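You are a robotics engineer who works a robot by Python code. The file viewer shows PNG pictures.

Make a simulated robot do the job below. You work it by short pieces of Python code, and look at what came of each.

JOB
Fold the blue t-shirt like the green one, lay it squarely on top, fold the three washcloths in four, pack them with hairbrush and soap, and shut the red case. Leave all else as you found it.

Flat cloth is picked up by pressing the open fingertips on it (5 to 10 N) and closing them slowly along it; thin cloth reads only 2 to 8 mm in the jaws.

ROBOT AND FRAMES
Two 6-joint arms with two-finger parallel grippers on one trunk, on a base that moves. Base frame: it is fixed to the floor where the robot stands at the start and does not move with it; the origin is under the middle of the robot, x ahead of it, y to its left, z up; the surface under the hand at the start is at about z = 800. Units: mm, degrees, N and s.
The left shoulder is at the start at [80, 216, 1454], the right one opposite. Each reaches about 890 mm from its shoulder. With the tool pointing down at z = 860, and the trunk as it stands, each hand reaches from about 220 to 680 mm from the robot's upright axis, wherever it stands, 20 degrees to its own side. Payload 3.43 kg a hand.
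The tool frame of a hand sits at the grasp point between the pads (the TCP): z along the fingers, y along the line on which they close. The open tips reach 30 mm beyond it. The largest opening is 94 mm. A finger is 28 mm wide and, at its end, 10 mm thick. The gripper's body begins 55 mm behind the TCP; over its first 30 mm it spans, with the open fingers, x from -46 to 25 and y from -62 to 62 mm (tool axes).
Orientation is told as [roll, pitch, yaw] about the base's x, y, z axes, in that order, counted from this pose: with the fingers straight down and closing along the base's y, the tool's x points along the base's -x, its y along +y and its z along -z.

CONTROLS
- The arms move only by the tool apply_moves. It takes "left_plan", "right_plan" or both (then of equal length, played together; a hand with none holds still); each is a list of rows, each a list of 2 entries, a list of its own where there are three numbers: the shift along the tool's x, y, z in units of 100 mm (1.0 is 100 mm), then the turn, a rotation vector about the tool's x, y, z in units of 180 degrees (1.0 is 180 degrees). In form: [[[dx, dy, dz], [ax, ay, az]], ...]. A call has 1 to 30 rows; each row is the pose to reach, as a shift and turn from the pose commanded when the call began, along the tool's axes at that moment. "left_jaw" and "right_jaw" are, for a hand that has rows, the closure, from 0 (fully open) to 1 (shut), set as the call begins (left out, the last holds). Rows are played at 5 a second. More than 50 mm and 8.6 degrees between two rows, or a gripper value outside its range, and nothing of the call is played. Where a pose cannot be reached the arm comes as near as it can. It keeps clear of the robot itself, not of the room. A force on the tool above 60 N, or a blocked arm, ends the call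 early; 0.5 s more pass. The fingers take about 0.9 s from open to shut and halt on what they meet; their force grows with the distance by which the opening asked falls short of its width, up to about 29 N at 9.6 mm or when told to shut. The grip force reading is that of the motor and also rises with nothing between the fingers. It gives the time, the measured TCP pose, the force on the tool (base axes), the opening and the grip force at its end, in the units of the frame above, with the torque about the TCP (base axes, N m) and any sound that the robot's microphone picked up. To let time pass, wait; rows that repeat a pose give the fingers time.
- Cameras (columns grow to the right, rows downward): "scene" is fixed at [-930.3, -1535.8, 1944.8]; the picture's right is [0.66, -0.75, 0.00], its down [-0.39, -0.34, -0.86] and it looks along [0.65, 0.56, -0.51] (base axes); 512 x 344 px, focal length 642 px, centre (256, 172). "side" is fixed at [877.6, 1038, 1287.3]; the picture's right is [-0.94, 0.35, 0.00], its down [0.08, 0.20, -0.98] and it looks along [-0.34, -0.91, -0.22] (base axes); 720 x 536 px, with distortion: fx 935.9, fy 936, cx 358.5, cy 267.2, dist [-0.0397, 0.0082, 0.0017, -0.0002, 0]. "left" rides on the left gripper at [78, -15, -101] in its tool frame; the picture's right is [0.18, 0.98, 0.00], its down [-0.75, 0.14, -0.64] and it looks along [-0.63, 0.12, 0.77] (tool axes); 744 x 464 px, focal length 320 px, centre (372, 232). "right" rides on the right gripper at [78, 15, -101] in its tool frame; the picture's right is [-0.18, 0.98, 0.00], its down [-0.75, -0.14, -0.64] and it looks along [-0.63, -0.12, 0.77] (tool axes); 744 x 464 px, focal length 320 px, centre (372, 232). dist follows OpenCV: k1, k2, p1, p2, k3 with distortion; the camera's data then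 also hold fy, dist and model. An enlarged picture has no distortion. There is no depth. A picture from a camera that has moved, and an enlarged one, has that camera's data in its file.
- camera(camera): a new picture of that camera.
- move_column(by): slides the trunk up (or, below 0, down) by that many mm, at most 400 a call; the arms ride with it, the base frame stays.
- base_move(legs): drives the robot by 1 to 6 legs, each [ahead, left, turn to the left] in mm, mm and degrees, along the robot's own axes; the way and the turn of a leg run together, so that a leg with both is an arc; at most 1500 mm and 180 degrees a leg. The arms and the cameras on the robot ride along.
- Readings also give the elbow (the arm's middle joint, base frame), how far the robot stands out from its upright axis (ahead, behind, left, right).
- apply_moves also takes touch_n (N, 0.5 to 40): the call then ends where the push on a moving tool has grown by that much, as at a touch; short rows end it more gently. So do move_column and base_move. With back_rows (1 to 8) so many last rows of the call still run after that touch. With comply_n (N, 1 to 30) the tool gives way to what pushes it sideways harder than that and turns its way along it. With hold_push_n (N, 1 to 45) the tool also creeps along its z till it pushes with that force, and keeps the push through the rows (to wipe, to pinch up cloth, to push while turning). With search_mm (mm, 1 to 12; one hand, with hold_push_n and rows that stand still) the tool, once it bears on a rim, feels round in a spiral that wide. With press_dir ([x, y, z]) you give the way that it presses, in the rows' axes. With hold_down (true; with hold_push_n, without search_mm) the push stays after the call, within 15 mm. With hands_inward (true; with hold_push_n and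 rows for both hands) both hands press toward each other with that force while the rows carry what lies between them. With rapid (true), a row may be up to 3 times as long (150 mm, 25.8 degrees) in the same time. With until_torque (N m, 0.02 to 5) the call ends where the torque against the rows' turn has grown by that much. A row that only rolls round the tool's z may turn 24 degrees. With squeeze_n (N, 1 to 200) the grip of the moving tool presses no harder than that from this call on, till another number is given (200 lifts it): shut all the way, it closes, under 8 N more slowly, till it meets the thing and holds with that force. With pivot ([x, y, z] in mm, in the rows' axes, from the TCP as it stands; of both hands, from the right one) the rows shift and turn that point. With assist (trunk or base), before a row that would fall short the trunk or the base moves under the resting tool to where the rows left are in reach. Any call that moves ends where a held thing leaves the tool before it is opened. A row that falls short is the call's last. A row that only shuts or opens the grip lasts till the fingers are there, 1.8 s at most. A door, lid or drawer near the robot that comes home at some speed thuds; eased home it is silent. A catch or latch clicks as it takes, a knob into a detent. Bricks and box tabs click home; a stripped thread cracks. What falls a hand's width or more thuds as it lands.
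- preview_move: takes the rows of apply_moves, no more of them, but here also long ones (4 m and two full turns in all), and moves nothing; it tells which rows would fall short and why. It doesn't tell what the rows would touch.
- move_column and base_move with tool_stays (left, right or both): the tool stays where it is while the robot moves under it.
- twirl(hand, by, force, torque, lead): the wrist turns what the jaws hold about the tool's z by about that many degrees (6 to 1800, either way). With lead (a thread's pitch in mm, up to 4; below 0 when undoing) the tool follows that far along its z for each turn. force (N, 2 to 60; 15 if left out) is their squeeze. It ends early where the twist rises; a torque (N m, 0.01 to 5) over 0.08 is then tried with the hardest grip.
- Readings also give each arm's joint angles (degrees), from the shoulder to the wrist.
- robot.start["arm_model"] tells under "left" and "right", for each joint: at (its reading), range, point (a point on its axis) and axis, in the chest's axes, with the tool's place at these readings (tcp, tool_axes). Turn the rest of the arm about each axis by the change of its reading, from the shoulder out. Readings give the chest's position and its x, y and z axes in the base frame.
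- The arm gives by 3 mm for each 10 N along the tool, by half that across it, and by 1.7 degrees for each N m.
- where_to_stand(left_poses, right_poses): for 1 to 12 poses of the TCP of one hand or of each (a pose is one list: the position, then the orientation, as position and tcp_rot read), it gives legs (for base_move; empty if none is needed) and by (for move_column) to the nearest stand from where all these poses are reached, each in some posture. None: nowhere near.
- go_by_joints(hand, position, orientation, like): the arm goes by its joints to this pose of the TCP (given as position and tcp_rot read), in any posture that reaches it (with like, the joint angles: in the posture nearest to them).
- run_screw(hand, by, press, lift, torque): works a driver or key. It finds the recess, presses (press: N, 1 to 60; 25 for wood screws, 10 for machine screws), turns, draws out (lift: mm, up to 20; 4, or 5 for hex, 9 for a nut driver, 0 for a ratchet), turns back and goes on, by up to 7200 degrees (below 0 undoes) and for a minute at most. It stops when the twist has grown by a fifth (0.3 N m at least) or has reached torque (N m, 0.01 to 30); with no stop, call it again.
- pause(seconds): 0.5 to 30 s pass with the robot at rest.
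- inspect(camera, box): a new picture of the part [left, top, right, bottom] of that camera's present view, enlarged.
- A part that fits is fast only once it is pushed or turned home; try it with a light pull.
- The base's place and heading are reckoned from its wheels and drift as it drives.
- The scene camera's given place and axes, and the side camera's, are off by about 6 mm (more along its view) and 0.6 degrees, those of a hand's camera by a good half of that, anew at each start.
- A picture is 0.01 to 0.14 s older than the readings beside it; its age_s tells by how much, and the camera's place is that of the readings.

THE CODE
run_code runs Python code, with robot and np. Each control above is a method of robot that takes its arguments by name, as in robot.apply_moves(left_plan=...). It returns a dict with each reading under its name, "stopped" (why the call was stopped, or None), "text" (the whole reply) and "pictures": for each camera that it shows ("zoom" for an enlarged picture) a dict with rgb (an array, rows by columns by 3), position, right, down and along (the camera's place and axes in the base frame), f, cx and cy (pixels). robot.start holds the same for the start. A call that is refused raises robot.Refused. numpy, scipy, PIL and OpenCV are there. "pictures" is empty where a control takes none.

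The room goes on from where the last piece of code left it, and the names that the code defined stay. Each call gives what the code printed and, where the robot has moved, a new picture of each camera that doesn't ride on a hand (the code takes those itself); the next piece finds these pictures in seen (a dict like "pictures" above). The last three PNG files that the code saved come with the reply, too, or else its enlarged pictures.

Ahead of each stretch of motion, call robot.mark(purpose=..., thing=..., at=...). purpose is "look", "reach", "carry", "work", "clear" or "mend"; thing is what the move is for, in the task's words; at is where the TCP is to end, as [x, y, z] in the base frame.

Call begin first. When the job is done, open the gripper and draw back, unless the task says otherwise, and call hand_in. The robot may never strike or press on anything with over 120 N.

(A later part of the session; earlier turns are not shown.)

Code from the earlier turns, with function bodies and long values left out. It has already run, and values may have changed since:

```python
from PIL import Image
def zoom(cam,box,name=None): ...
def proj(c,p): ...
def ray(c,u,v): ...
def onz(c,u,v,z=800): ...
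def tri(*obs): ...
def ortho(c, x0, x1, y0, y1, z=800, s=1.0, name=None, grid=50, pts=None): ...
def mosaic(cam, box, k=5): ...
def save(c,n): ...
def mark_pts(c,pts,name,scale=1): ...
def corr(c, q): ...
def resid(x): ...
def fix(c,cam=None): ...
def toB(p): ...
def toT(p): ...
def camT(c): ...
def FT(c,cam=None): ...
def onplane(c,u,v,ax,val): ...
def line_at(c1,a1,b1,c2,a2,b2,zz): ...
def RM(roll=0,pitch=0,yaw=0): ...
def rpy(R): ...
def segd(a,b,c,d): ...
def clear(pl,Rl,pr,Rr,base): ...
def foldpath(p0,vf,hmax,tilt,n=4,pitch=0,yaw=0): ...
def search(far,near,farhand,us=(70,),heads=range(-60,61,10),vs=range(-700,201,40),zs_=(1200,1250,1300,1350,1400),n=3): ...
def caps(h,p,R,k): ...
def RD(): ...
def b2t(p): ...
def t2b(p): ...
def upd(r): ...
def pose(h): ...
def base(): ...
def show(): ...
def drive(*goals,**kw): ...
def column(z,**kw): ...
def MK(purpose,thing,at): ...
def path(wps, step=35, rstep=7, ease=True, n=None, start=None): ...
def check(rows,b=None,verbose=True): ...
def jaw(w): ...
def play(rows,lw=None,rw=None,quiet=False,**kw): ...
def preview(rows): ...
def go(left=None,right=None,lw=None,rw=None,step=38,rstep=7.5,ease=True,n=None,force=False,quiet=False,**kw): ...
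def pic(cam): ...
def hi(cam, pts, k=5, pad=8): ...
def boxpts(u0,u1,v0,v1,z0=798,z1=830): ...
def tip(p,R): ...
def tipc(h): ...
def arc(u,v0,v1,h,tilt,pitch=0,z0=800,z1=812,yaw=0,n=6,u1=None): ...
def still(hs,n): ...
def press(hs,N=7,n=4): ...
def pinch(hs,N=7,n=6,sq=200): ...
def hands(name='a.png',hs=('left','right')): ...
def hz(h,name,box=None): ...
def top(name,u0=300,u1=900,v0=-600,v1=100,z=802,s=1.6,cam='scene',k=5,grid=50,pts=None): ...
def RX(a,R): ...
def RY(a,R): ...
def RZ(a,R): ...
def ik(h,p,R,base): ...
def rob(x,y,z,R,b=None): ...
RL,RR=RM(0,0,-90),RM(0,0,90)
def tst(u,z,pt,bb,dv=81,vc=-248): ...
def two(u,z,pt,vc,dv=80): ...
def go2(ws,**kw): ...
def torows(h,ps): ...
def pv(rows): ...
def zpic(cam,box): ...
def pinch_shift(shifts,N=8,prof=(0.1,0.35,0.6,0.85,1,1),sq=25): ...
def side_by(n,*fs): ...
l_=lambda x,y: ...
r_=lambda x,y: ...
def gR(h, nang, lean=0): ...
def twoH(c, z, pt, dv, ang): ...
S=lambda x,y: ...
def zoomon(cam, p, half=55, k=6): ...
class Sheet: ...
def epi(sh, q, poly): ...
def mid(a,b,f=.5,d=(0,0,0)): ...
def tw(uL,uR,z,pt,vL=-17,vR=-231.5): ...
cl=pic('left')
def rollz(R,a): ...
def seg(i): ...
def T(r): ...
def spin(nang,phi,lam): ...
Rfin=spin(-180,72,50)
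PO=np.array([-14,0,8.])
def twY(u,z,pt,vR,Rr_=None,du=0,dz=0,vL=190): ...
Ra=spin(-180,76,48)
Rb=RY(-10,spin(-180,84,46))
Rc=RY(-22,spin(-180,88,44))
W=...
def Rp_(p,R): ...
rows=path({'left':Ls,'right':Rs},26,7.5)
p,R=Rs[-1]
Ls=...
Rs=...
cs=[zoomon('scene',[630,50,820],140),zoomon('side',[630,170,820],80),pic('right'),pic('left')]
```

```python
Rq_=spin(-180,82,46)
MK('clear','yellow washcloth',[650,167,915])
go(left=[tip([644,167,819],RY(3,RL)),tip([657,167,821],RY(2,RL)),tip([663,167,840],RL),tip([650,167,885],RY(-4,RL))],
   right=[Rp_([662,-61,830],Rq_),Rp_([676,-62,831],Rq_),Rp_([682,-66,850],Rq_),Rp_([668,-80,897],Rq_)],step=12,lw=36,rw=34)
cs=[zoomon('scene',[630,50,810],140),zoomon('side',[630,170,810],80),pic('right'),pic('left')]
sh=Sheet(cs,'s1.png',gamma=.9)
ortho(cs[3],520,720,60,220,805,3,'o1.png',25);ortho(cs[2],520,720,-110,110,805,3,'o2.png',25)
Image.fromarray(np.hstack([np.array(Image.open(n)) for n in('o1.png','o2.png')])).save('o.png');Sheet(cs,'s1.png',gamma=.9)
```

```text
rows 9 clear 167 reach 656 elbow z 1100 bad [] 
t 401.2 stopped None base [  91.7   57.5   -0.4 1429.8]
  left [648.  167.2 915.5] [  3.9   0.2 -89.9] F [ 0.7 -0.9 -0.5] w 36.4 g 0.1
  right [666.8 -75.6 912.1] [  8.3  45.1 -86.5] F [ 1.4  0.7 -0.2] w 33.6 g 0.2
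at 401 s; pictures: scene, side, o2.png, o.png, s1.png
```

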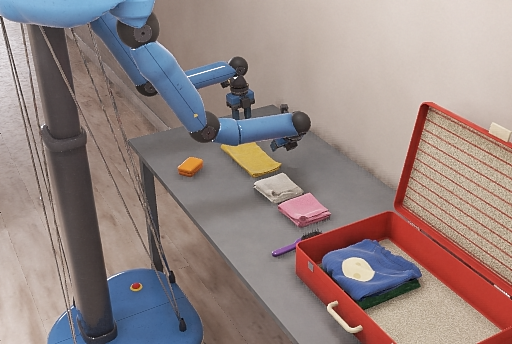

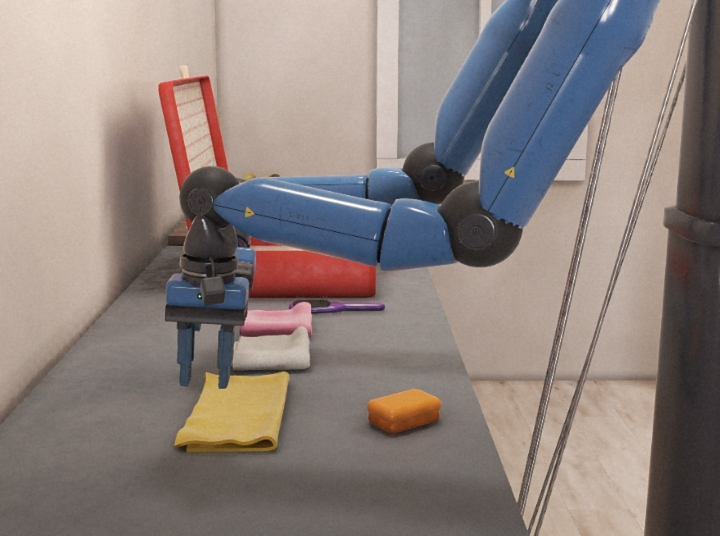

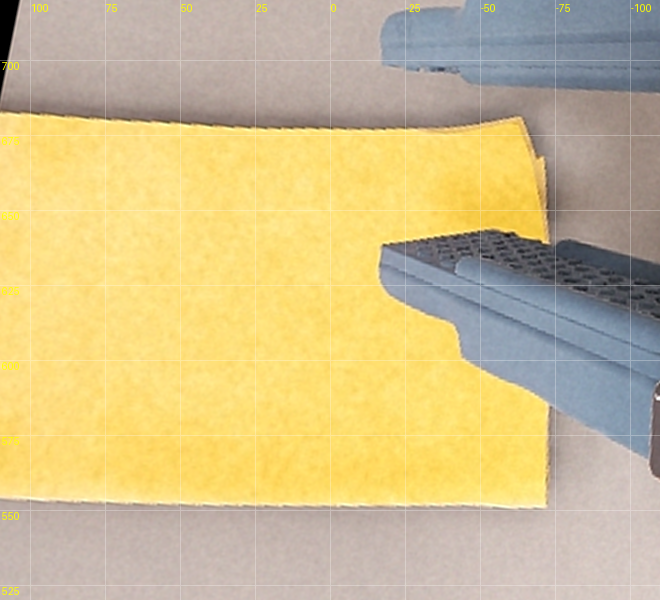

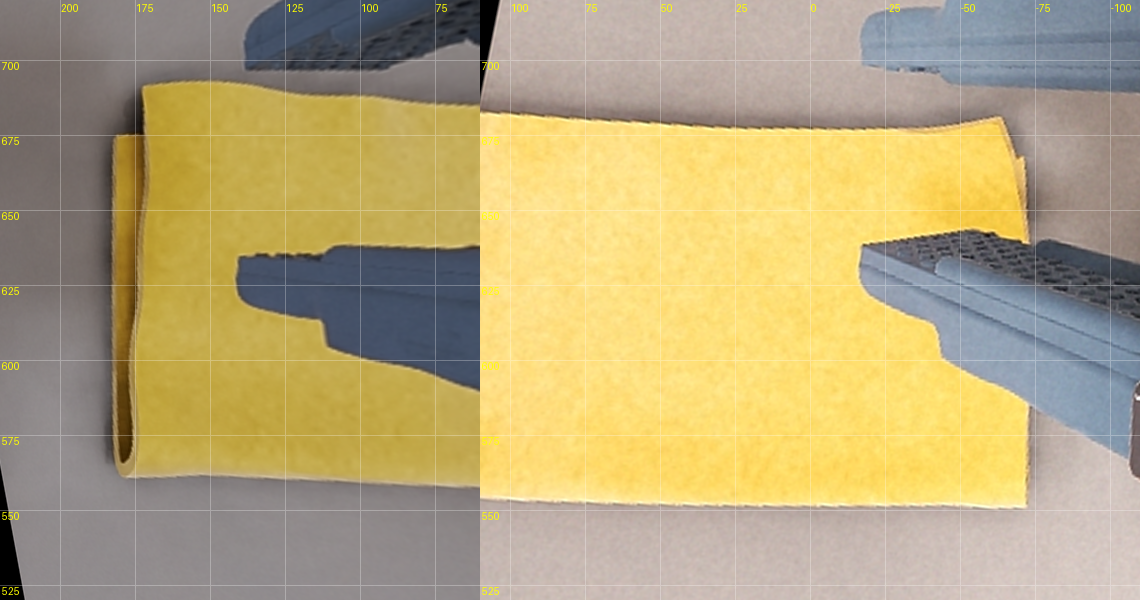

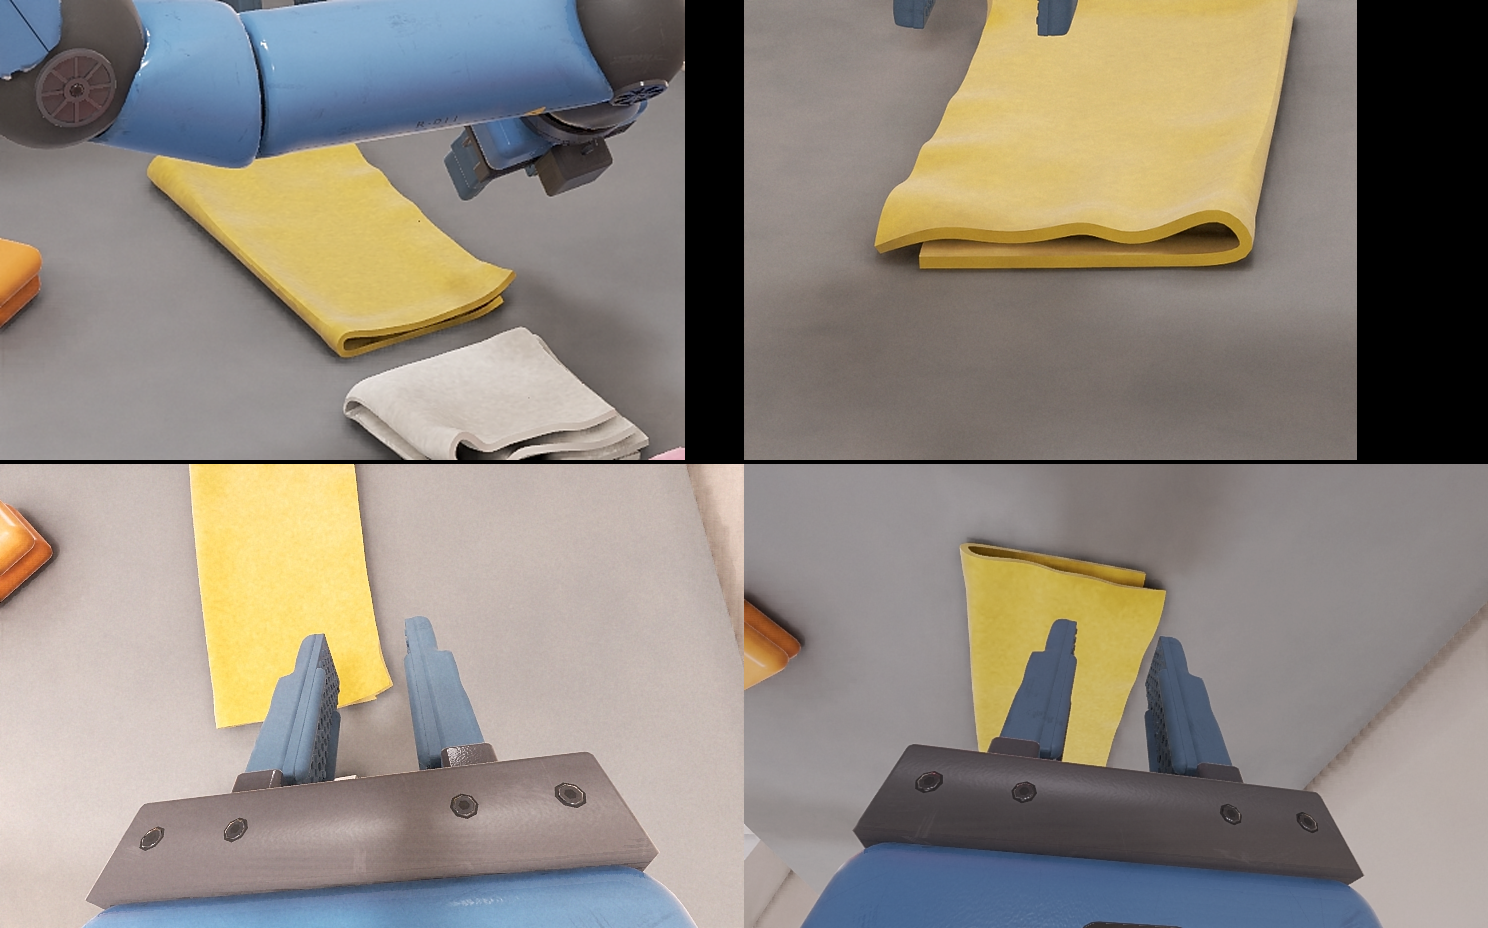

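```python
Rp=RZ(1,RX(-6,RM()))
MK('reach','yellow washcloth',tip([623,164,806],Rp)[0])
pr,Rr0=pose('right');E_=tip([623,164,912],Rp)
go(left=[tip([590,290,975],RZ(15,RY(-12,RL))),tip([490,380,1040],RM(0,-22,-52))],right=[tip([648,40,905],mid((pr,Rr0),E_)[1]),E_],rw=48)
column(1345)
cs=[zoomon('scene',[620,160,820],80),zoomon('side',[620,170,820],70),pic('right')]
sh=Sheet(cs,'s1.png',pts=tipc('right'),gamma=.9)
ortho(cs[2],520,740,60,240,806,3,'o1.png',25,pts=tipc('right'))
```

```text
rows 15 clear 151 reach 637 elbow z 1070 bad [(8, 'left', ['q6'], array([   7.,    6.,  119.,   -3., -113.,  -76.])), (9, 'left', ['q6'], array([  12.,    5.,  121.,   -7., -116.,  -75.]))] [(14, 'left', ['q6'], array([  34.,    3.,  129.,  -28., -127.,  -68.]))]
Traceback (most recent call last):
  File "code187", line 4, in <module>
    go(left=[tip([590,290,975],RZ(15,RY(-12,RL))),tip([490,380,1040],RM(0,-22,-52))],right=[tip([648,40,905],mid((pr,Rr0),E_)[1]),E_],rw=48)
    ~~^^^^^^^^^^^^^^^^^^^^^^^^^^^^^^^^^^^^^^^^^^^^^^^^^^^^^^^^^^^^^^^^^^^^^^^^^^^^^^^^^^^^^^^^^^^^^^^^^^^^^^^^^^^^^^^^^^^^^^^^^^^^^^^^^^^^^^
  File "code15", line 84, in go
    if (bad or mc<0) and not force: raise RuntimeError('path not ok %s %s'%(mc,bad[:3]))
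                                    ^^^^^^^^^^^^^^^^^^^^^^^^^^^^^^^^^^^^^^^^^^^^^^^^^^^^
RuntimeError: path not ok 150.51343269952977 [(8, 'left', ['q6'], array([   7.,    6.,  119.,   -3., -113.,  -76.])), (9, 'left', ['q6'], array([  12.,    5.,  121.,   -7., -116.,  -75.])), (10, 'left', ['q6'], array([  17.,    4.,  124.,  -12., -118.,  -73.]))]
at 401 s; pictures: none, as the robot has not moved
```

```python
go(left=[tip([625,290,960],RZ(15,RY(-14,RL))),tip([590,380,1005],RY(-28,RM(0,0,-55)))],right=[tip([648,40,905],mid((pr,Rr0),E_)[1]),E_],rw=48)
column(1345)
cs=[zoomon('scene',[620,160,820],80),zoomon('side',[620,170,820],70),pic('right')]
sh=Sheet(cs,'s1.png',pts=tipc('right'),gamma=.9)
ortho(cs[2],520,740,60,240,806,3,'o1.png',25,pts=tipc('right'))
```

```text
rows 15 clear 111 reach 637 elbow z 1068 bad [] 
t 404.7 stopped None base [  91.7   57.5   -0.4 1429.8]
  left [ 575.1  381.  1031. ] [ 23.6 -15.8 -58.5] F [ 0.2 -0.6 -1.2] w 36.4 g 0.1
  right [622.1 167.7 943.5] [-5.9  0.3  1.2] F [ 2.1 -0.7 -0.1] w 47.5 g 0.1
t 406.2 stopped None base [  91.8   57.6   -0.4 1345.5]
  left [575.6 381.  946.6] [ 23.6 -15.7 -58.6] F [ 0.1 -1.2 -0.7] w 36.4 g 0.1
  right [622.5 167.4 858.5] [-5.9  0.3  1.1] F [ 0.7 -0.8 -0.6] w 47.5 g 0.2
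at 406 s; pictures: scene, side, s1.png, o1.png
```

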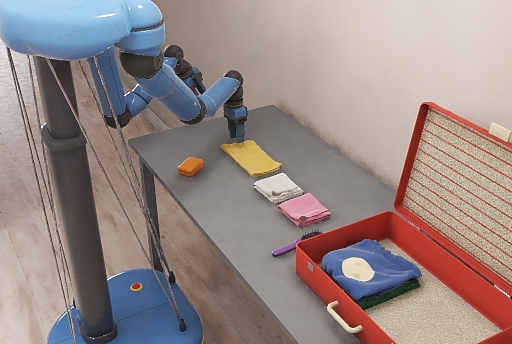

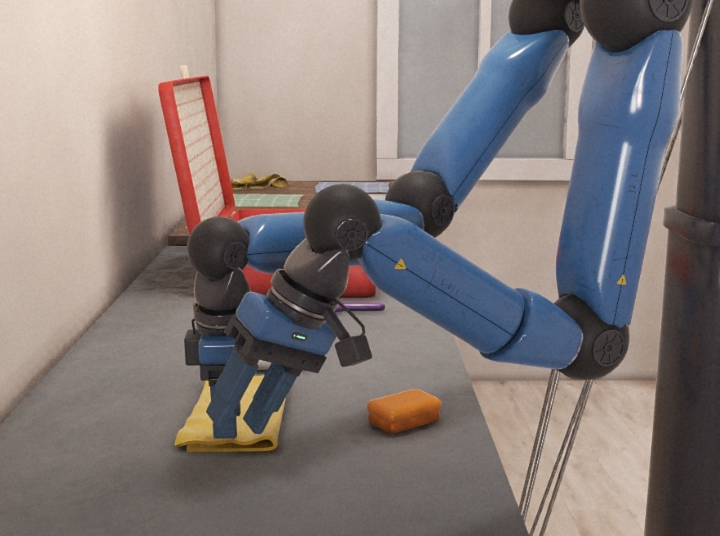

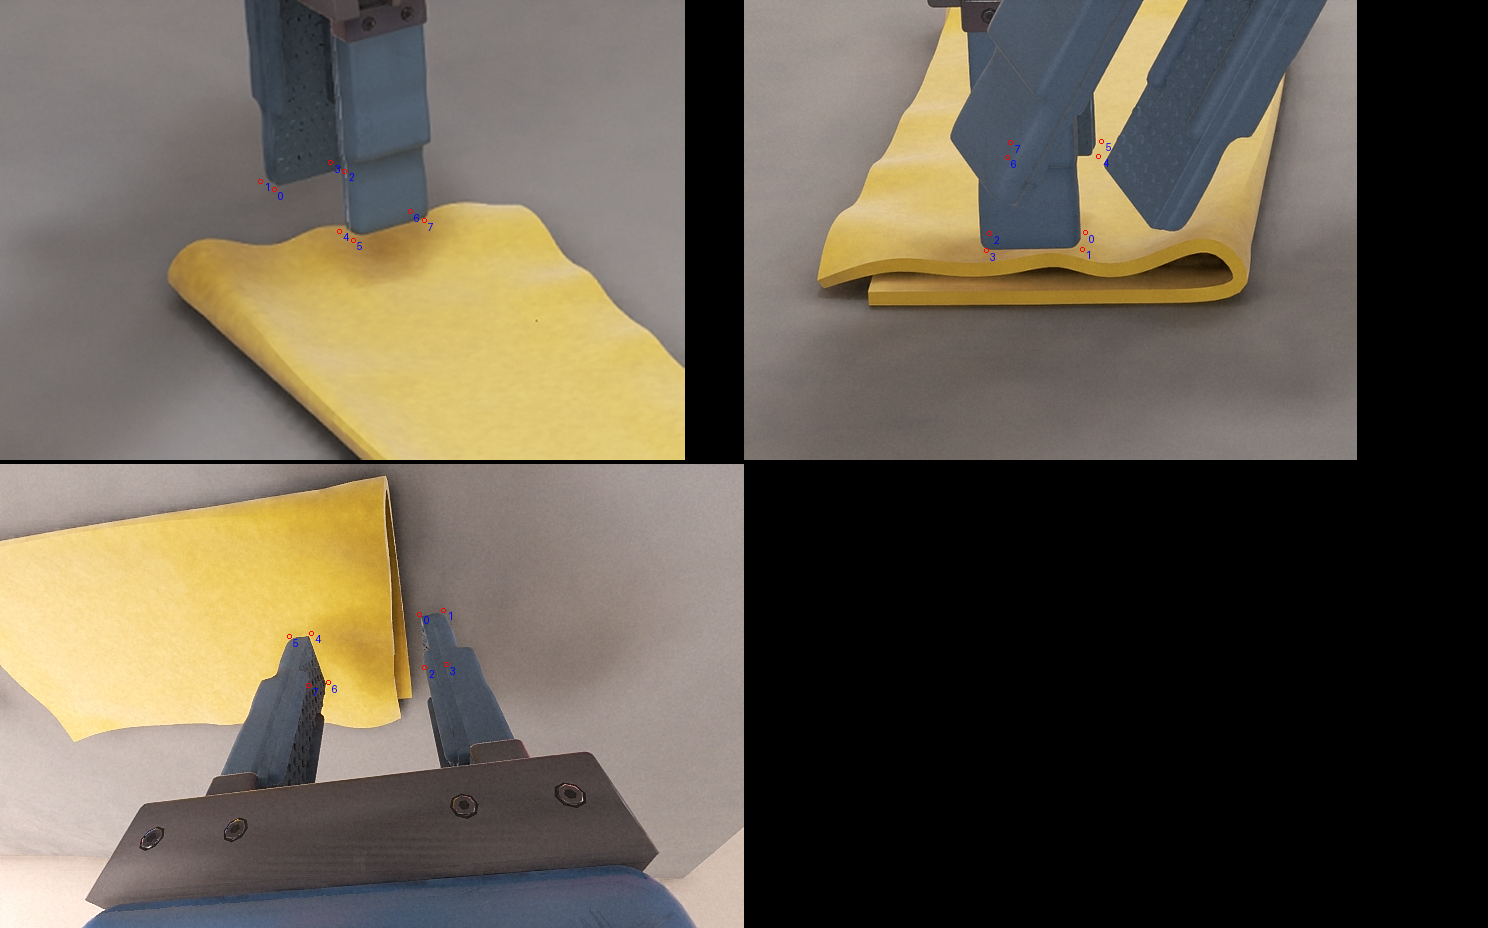

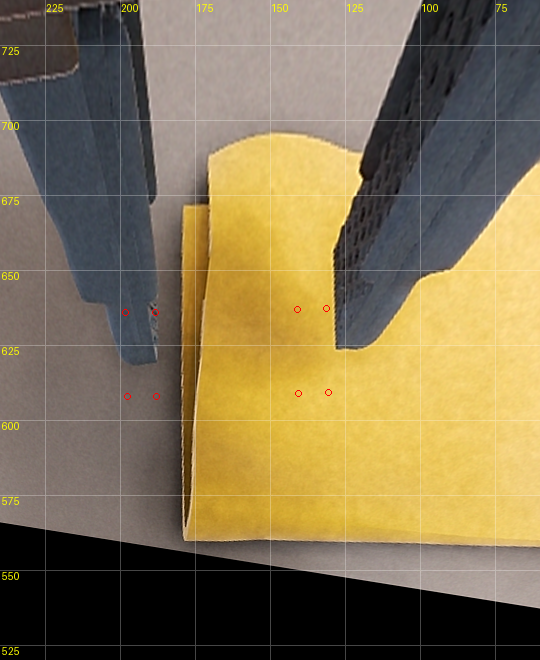

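```python
go(right=[tip([622,163,805],Rp)],step=14,quiet=True)
press(['right'],8,3)
MK('work','yellow washcloth',tip([622,145,803],Rp)[0])
pinch_shift({'right':[0,-18,0]},8)
cs=[zoomon('scene',[620,150,820],80),zoomon('side',[620,150,820],70),pic('right')]
sh=Sheet(cs,'s1.png',gamma=.9)
```

```text
t 408.1 stopped None base [  91.7   57.5   -0.4 1345.6]
  left [574.8 380.7 946.5] [ 23.6 -15.7 -58.6] F [ 0.2 -0.9 -1. ] w 36.4 g 0.1
  right [621.5 166.1 833. ] [-6.2 -0.2  1.1] F [-0.7 -0.1  7.4] w 47.9 g 0.1
t 409.8 stopped None base [  91.7   57.5   -0.4 1345.5]
  left [574.5 380.9 946.7] [ 23.7 -15.7 -58.6] F [ 0.3 -0.8 -0.9] w 36.4 g 0.0
  right [622.1 149.4 834.2] [-6.2 -0.4  1.1] F [-0.6  1.7  8.7] w 11.5 g 16.8
at 410 s; pictures: scene, side, s1.png
```

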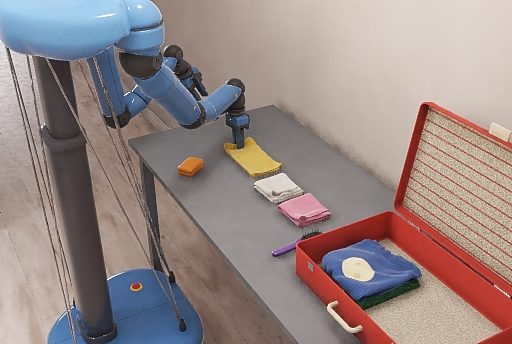

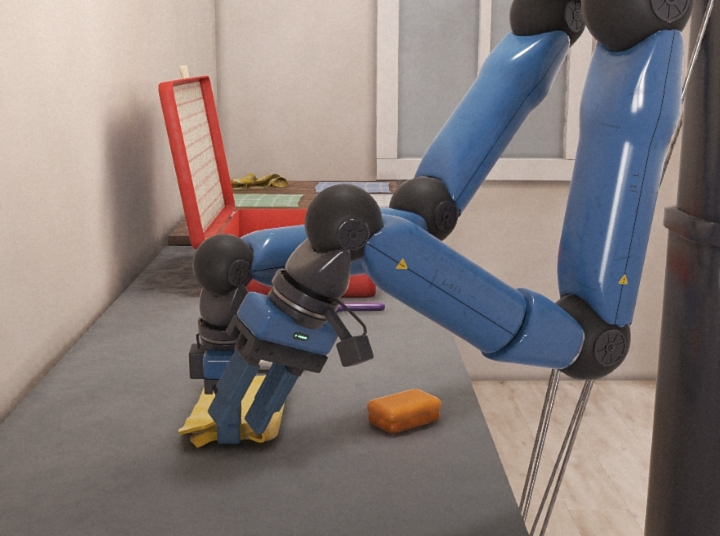

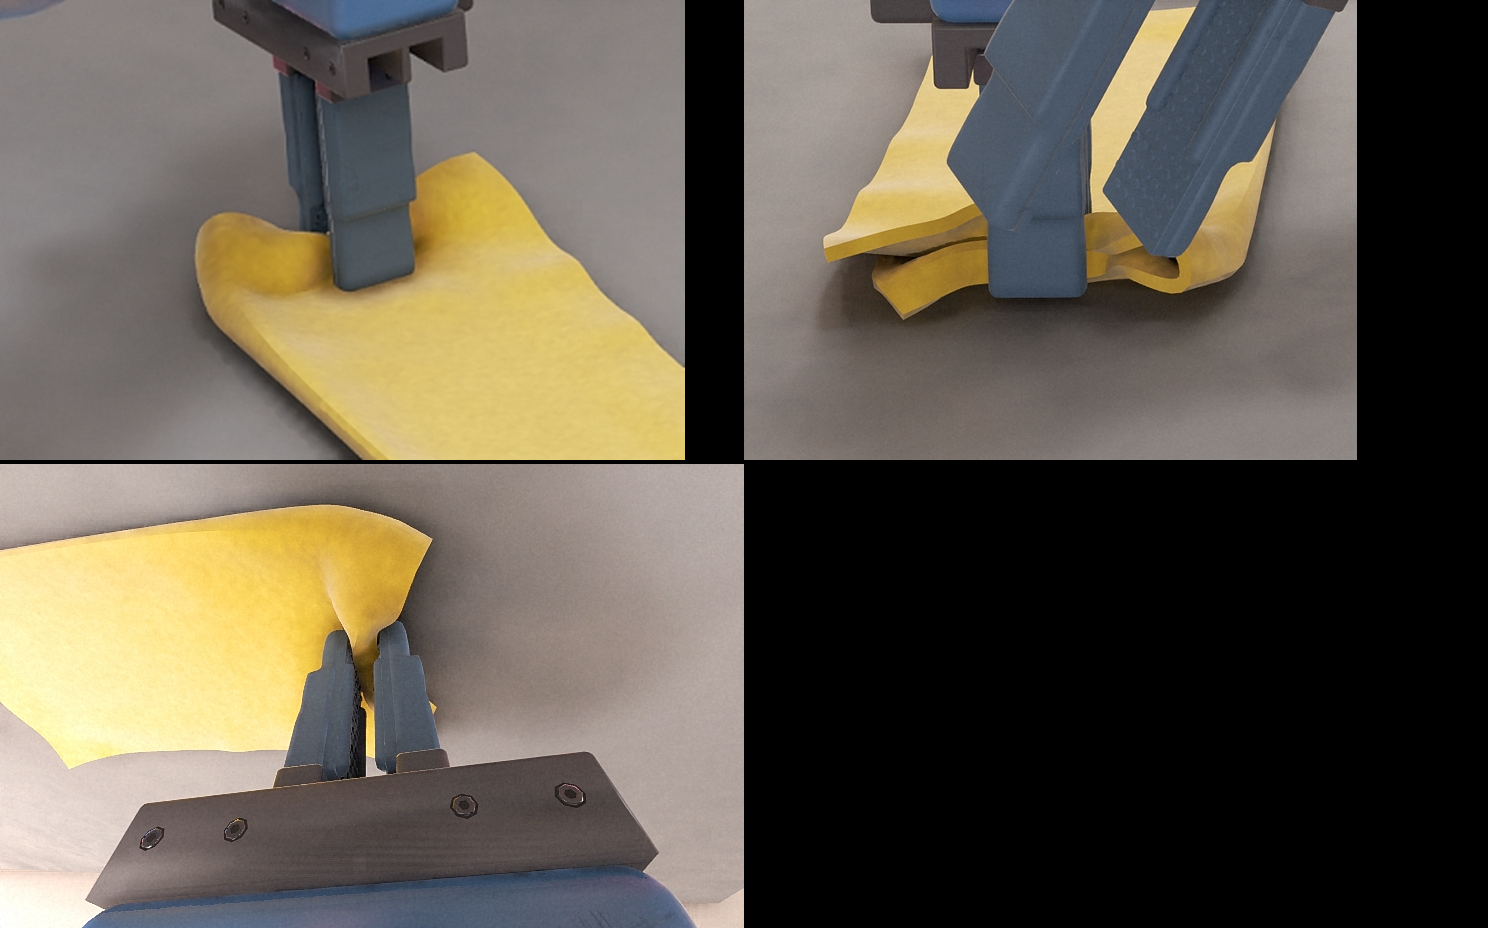

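```python
w=arc(622,146,-34,68,32,z0=805,z1=826,yaw=1.5,u1=613)
MK('work','yellow washcloth',w[-1][0])
go(right=w,step=26)
cs0=[zoomon('scene',[610,-20,820],100),pic('right')]
R0=RM(0,0,1.5)
MK('clear','yellow washcloth',[612,-75,915])
go(right=[tip([613,-37,827],RX(26,R0)),tip([613,-56,829],RX(16,R0)),tip([613,-75,839],RX(10,RM(0,-3,1.5))),tip([620,-72,885],RX(4,RM(0,-14,1.5)))],step=13,rstep=6,rw=40)
cs=[zoomon('scene',[610,-20,820],100),pic('right')]
sh=Sheet(cs0+cs,'s1.png',gamma=.9)
```

```text
rows 12 clear 142 reach 623 elbow z 1003 bad [] 
t 412.7 stopped None base [  91.7   57.5   -0.4 1345.5]
  left [575.2 380.8 946.3] [ 23.6 -15.7 -58.6] F [ 0.4 -0.9 -1.8] w 36.4 g 0.1
  right [612.4 -52.2 845.7] [32.2 -0.5  1. ] F [1.4 0.3 1.8] w 7.9 g 23.0
rows 9 clear 322 reach 545 elbow z 996 bad [] 
t 415.5 stopped None base [  91.7   57.5   -0.4 1345.5]
  left [575.2 380.7 946.3] [ 23.6 -15.7 -58.6] F [ 0.4 -0.9 -1.7] w 36.4 g 0.1
  right [613.1 -73.3 913.7] [  4.2 -14.2   0.5] F [-0.3 -0.6 -1.7] w 40.0 g 0.1
at 416 s; pictures: scene, side, s1.png
```

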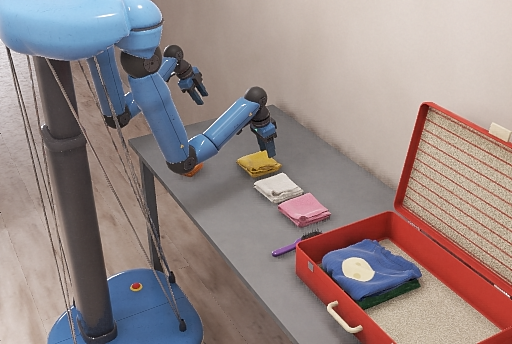

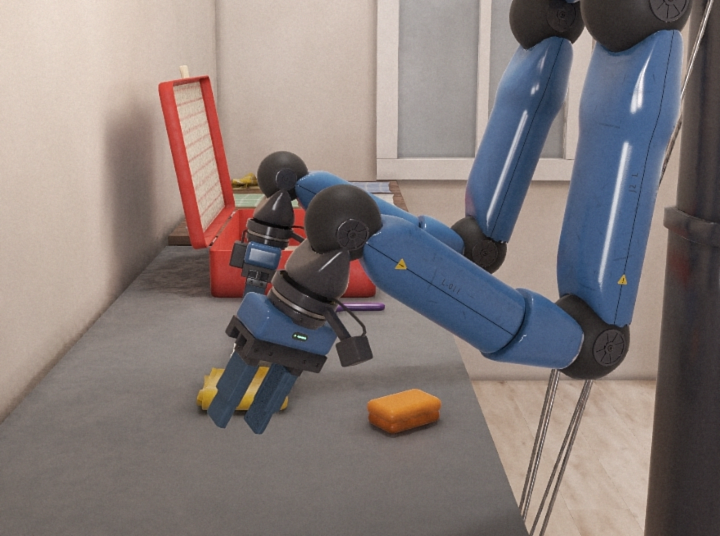

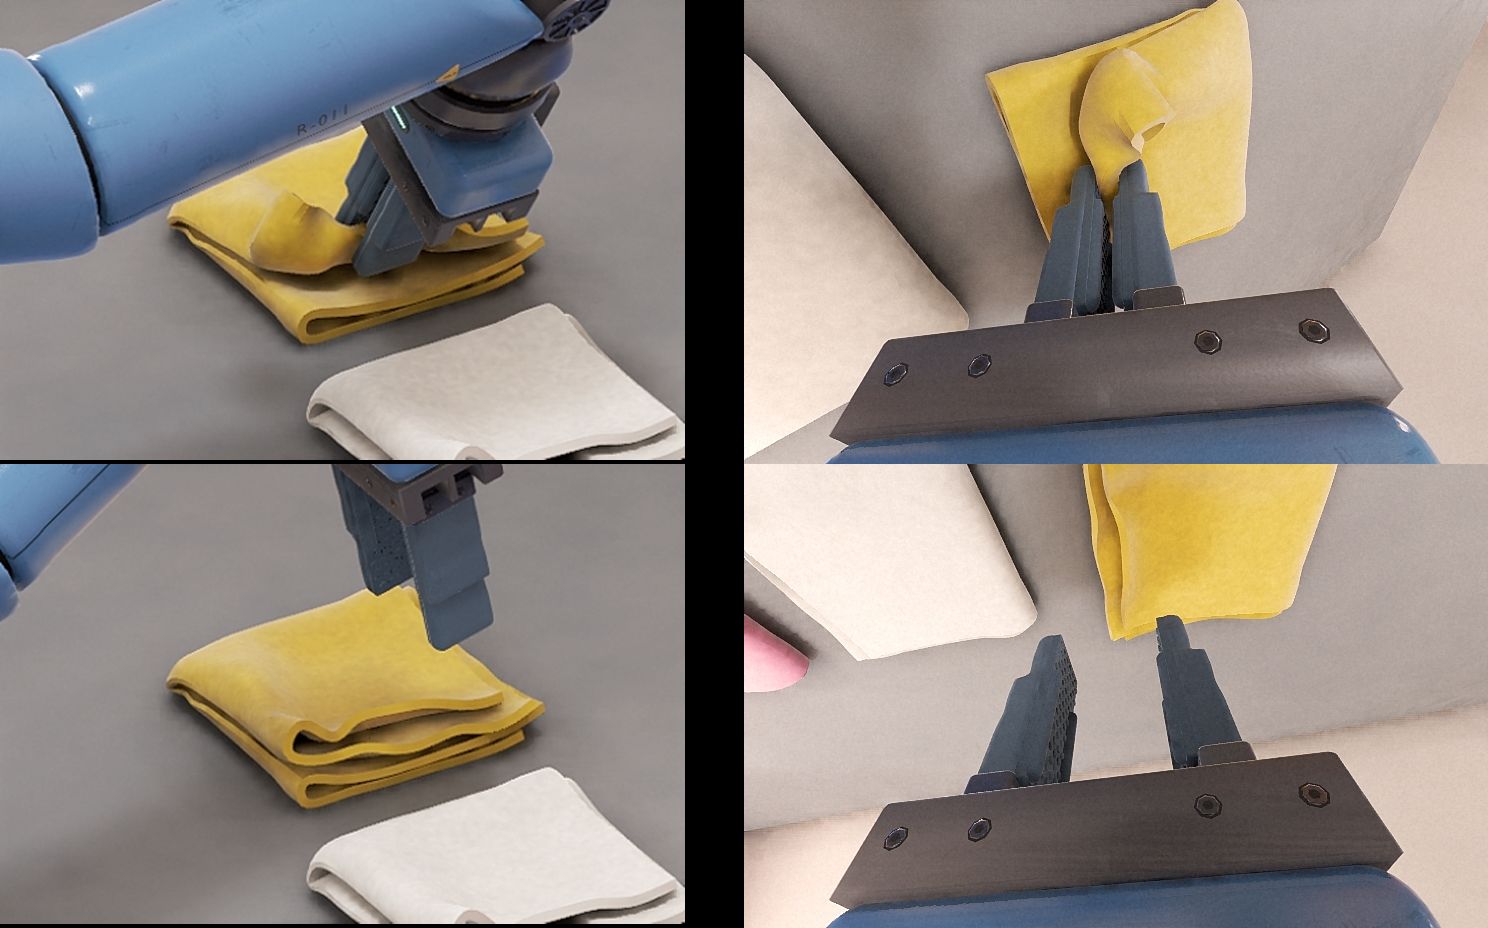

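```python
c=hi('scene',boxpts(380,780,-1120,-540,803,900),5,2)
a=ortho(c,380,780,-1120,-540,898,1.8,'o1.png',50);b_=ortho(c,380,780,-1120,-540,804,1.8,'o2.png',50)
Image.fromarray(np.vstack([np.array(Image.open(n)) for n in('o1.png','o2.png')])).save('o.png')
cs=[zoomon('scene',[400,90,820],60),zoomon('side',[400,90,820],55),pic('left'),zoomon('side',[570,-900,880],200)]
sh=Sheet(cs,'s1.png')
top('t1.png',360,720,-540,160,z=825,s=1.7)
```

```text
at 416 s; pictures: o.png, s1.png, t1.png
```

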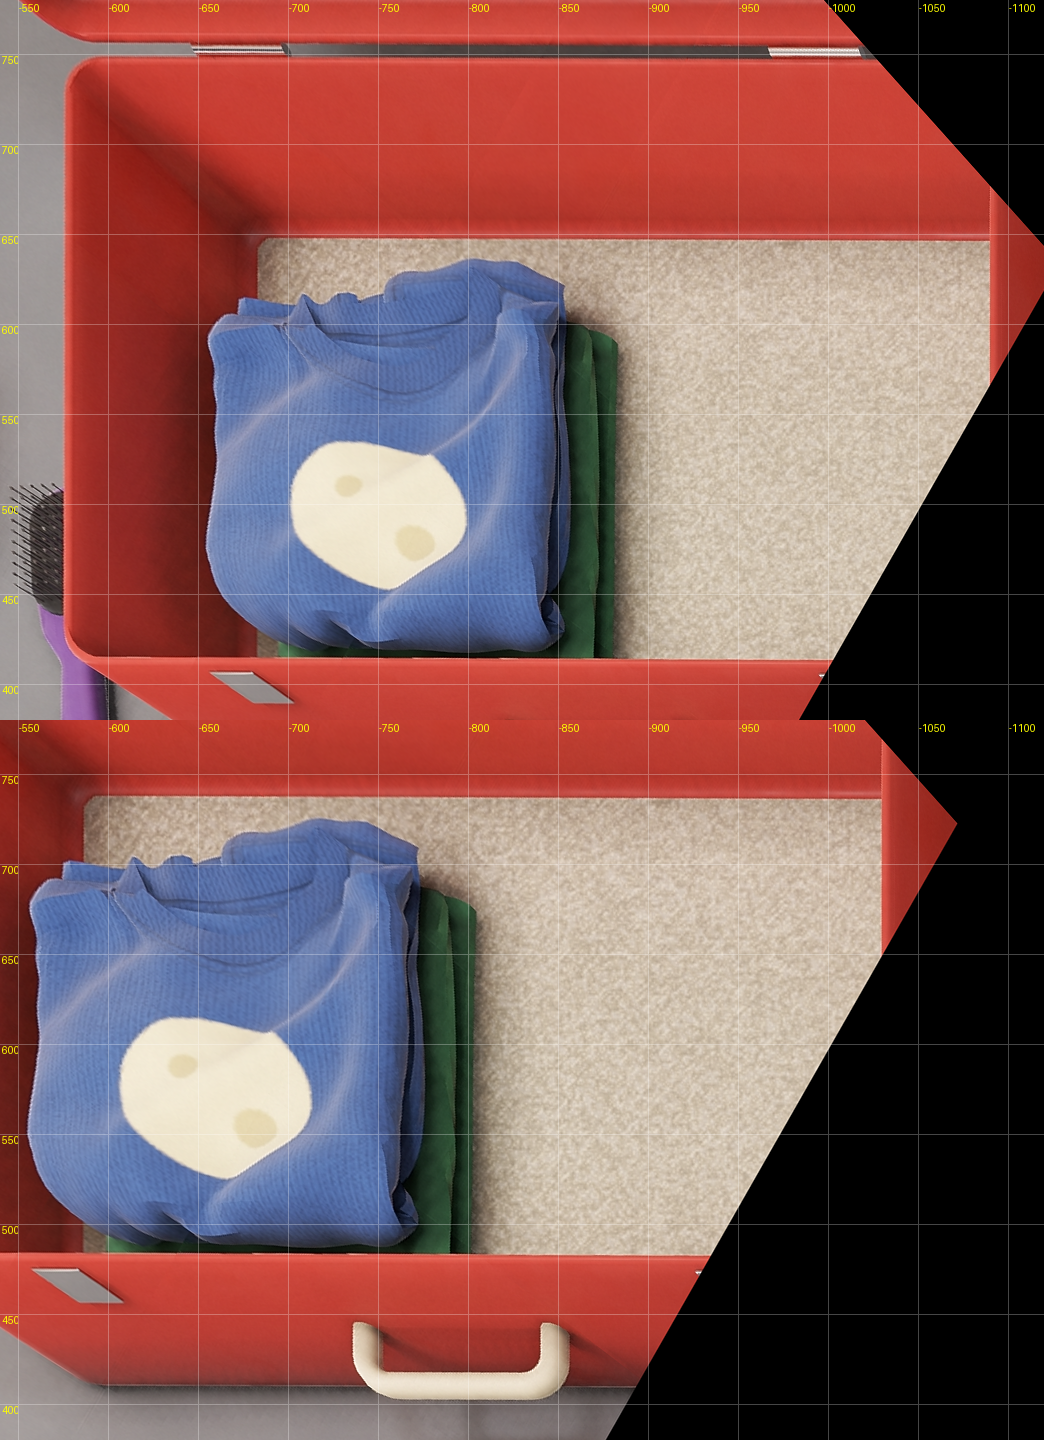

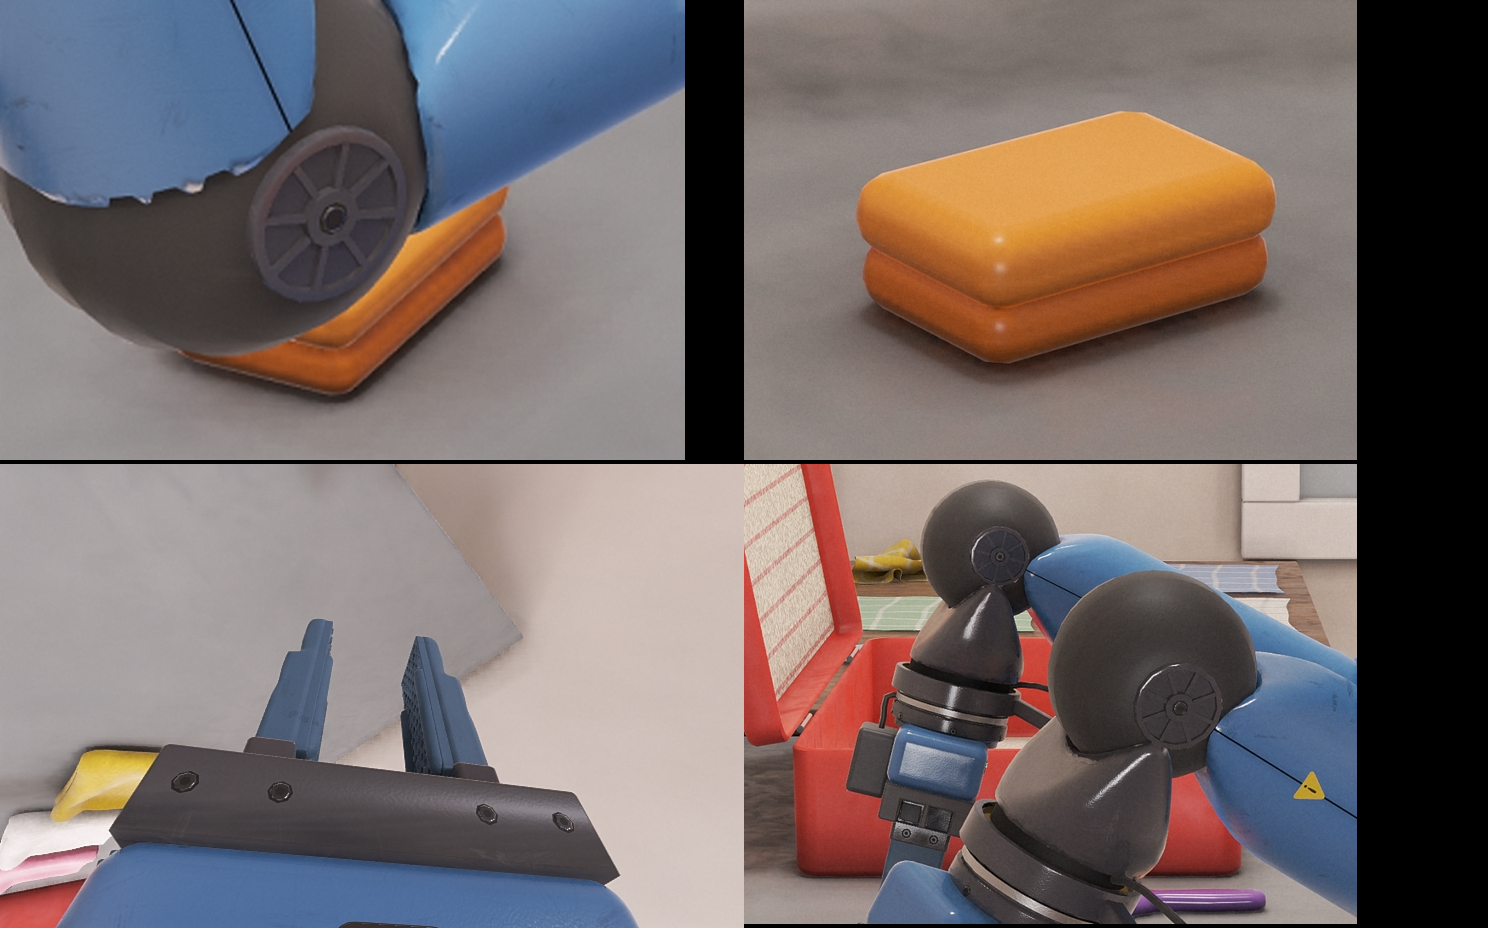

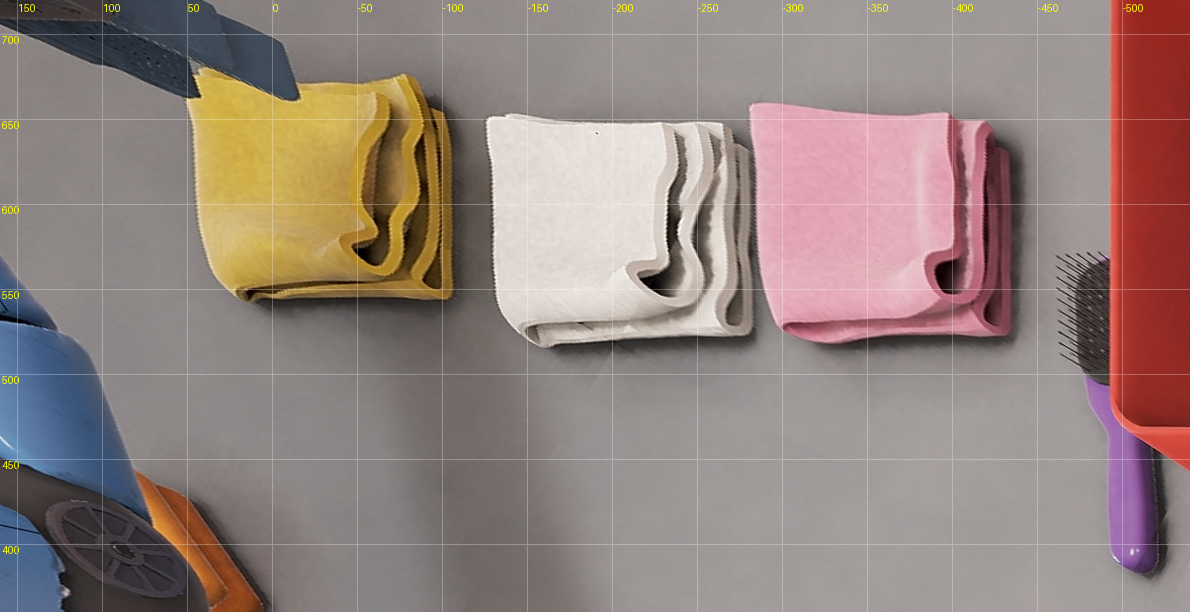

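```python
cr=pic('right');ortho(cr,530,720,-110,90,813,3,'o1.png',25)
cd=cs[1]
for nm,q in [('left',(858,205)),('front',(1000,272)),('right',(1276,195)),('back',(1132,112))]: print(nm,onz(cd,q[0]-744,q[1],826 if nm!='back' else 833).round(1))
print('front bottom',onz(cd,1000-744,363,800).round(1))
```

```text
left [445.8  89.5 826. ]
front [414.1 131.6 826. ]
right [345.6  83.2 826. ]
back [377.5  45.3 833. ]
front bottom [413.3 123.1 800. ]
at 416 s; pictures: o1.png
```

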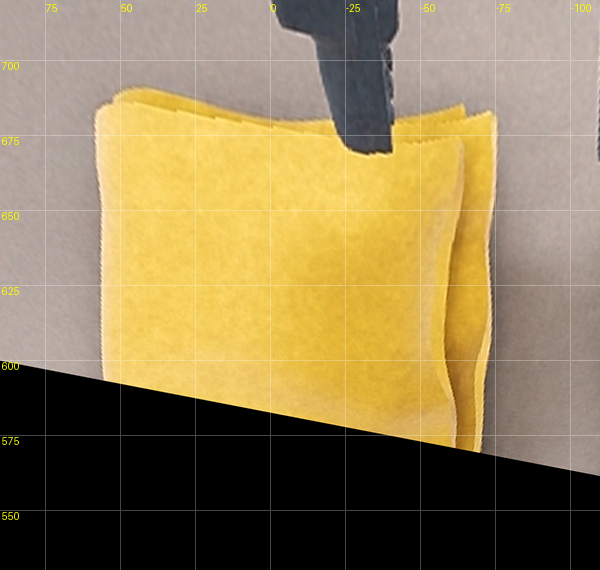

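```python
Rs_=RM(0,-3,34)
MK('reach','soap',tip([396,87,808],Rs_)[0])
E_=tip([397,88,848],Rs_);pl,Rl=pose('left')
go(left=[tip([480,215,895],RY(-6,mid((pl,Rl),E_,.6)[1])),E_],lw=84)
cl=pic('left');ortho(cl,320,480,10,170,828,4,'o1.png',25,pts=tipc('left'))
Sheet([cl,zoomon('side',[400,90,830],70)],'s1.png',pts=tipc('left'))
```

```text
rows 14 clear 87 reach 389 elbow z 981 bad [(10, 'left', ['q6'], array([ -33.,  -11.,  130.,   10., -113.,   47.])), (11, 'left', ['q6'], array([ -36.,  -10.,  127.,    8., -114.,   58.]))] [(13, 'left', ['q6'], array([ -41.,   -8.,  123.,    3., -114.,   75.]))]
Traceback (most recent call last):
  File "code193", line 4, in <module>
    go(left=[tip([480,215,895],RY(-6,mid((pl,Rl),E_,.6)[1])),E_],lw=84)
    ~~^^^^^^^^^^^^^^^^^^^^^^^^^^^^^^^^^^^^^^^^^^^^^^^^^^^^^^^^^^^^^^^^^
  File "code15", line 84, in go
    if (bad or mc<0) and not force: raise RuntimeError('path not ok %s %s'%(mc,bad[:3]))
                                    ^^^^^^^^^^^^^^^^^^^^^^^^^^^^^^^^^^^^^^^^^^^^^^^^^^^^
RuntimeError: path not ok 87.19665065526118 [(10, 'left', ['q6'], array([ -33.,  -11.,  130.,   10., -113.,   47.])), (11, 'left', ['q6'], array([ -36.,  -10.,  127.,    8., -114.,   58.])), (12, 'left', ['q6'], array([ -40.,   -9.,  125.,    5., -115.,   69.]))]
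at 416 s; pictures: none, as the robot has not moved
```

```python
Rs_=RM(0,-9,34);E_=tip([392,85,848],Rs_)
go(left=[tip([480,215,895],RY(-6,mid((pl,Rl),E_,.6)[1])),E_],lw=84)
cl=pic('left');ortho(cl,320,480,10,170,828,4,'o1.png',25,pts=tipc('left'))
Sheet([cl,zoomon('side',[400,90,830],70)],'s1.png',pts=tipc('left'))
```

```text
rows 14 clear 81 reach 386 elbow z 981 bad [] 
t 418.8 stopped None base [  91.7   57.5   -0.4 1345.5]
  left [389.   81.2 877.2] [-0.  -9.2 34.2] F [ 2.5  1.6 -1.6] w 84.1 g 0.1
  right [613.  -73.2 913.7] [  4.2 -14.2   0.5] F [-0.7 -0.7 -1.5] w 40.0 g 0.1
at 419 s; pictures: scene, side, o1.png, s1.png
```

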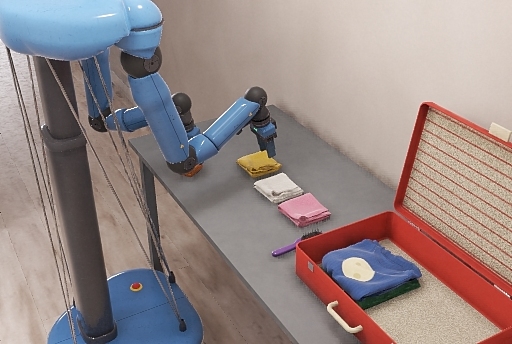

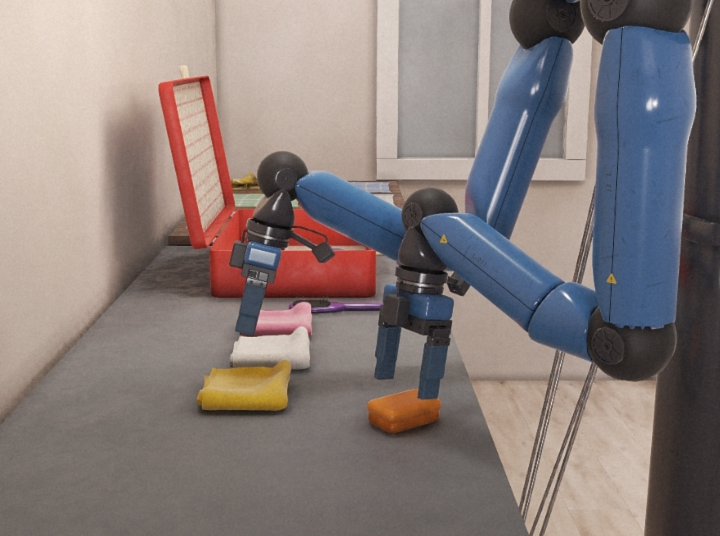

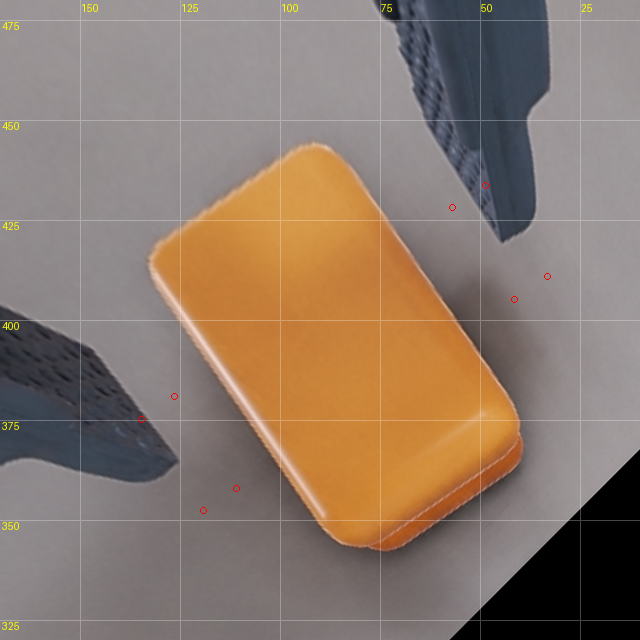

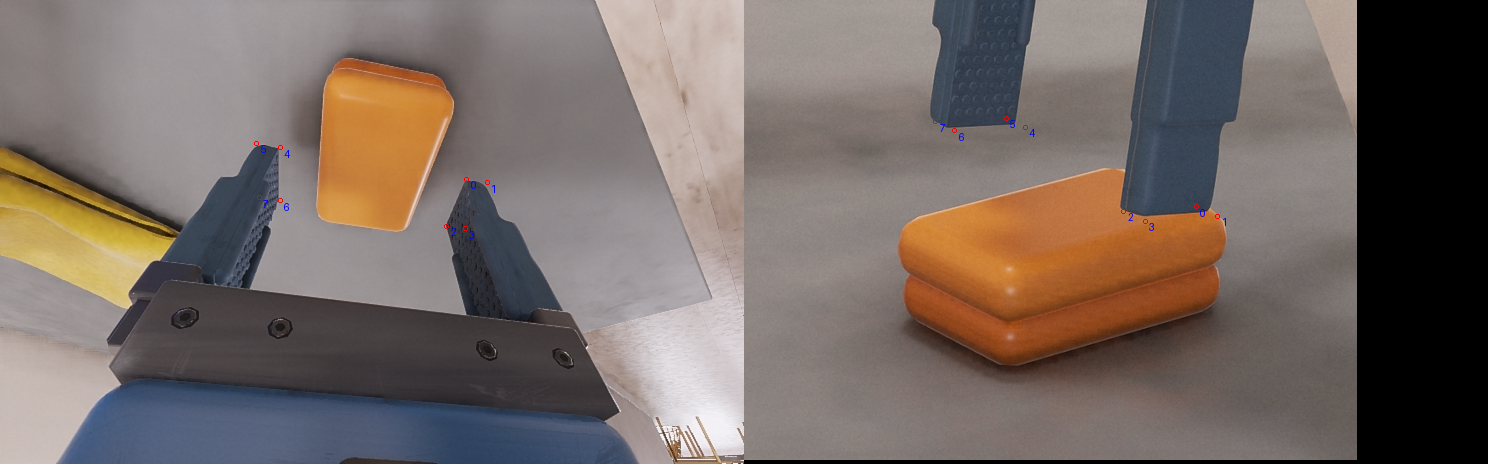

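```python
go(left=[tip([397,88,808],Rs_)],step=20,quiet=True)
play(still(['left'],5),lw=0,squeeze_n=14)
Rw=RX(-11,RM())
MK('reach','yellow washcloth',tip([618,33,812],Rw)[0])
go(left=[tip([405,105,860],Rs_),tip([500,230,900],RM(0,-12,15)),tip([590,290,900],RM(0,-12,0))],
   right=[tip([620,-66,885],RM(3,-13,1)),tip([619,-5,872],RX(-6,RM(0,-4,0))),tip([618,33,848],Rw)],rw=56)
cr=pic('right');ortho(cr,530,720,-90,110,813,3,'o1.png',25,pts=tipc('right'))
Sheet([cr,zoomon('side',[618,40,830],70),pic('left')],'s1.png',pts=tipc('right'))
```

```text
t 422.2 stopped None base [  91.7   57.5   -0.4 1345.5]
  left [393.4  86.  837.3] [-0.3 -8.7 34.1] F [1.3 0.7 0.1] w 62.8 g 14.1
  right [613.  -73.2 913.6] [  4.2 -14.2   0.5] F [-0.4 -0.7 -1.4] w 40.0 g 0.0
rows 10 clear 92 reach 573 elbow z 981 bad [(1, 'left', ['q6'], array([ -43.,  -10.,  126.,   10., -114.,   73.])), (2, 'left', ['q6'], array([ -38.,  -10.,  129.,   10., -115.,   64.]))] [(5, 'left', ['q6'], array([ -14.,   -7.,  131.,    7., -114.,   28.]))]
Traceback (most recent call last):
  File "code195", line 5, in <module>
    go(left=[tip([405,105,860],Rs_),tip([500,230,900],RM(0,-12,15)),tip([590,290,900],RM(0,-12,0))],
    ~~^^^^^^^^^^^^^^^^^^^^^^^^^^^^^^^^^^^^^^^^^^^^^^^^^^^^^^^^^^^^^^^^^^^^^^^^^^^^^^^^^^^^^^^^^^^^^^
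  File "code15", line 84, in go
    if (bad or mc<0) and not force: raise RuntimeError('path not ok %s %s'%(mc,bad[:3]))
                                    ^^^^^^^^^^^^^^^^^^^^^^^^^^^^^^^^^^^^^^^^^^^^^^^^^^^^
RuntimeError: path not ok 92.45825861480776 [(1, 'left', ['q6'], array([ -43.,  -10.,  126.,   10., -114.,   73.])), (2, 'left', ['q6'], array([ -38.,  -10.,  129.,   10., -115.,   64.])), (3, 'left', ['q6'], array([ -31.,  -10.,  132.,    9., -115.,   52.]))]
at 422 s; pictures: scene, side
```

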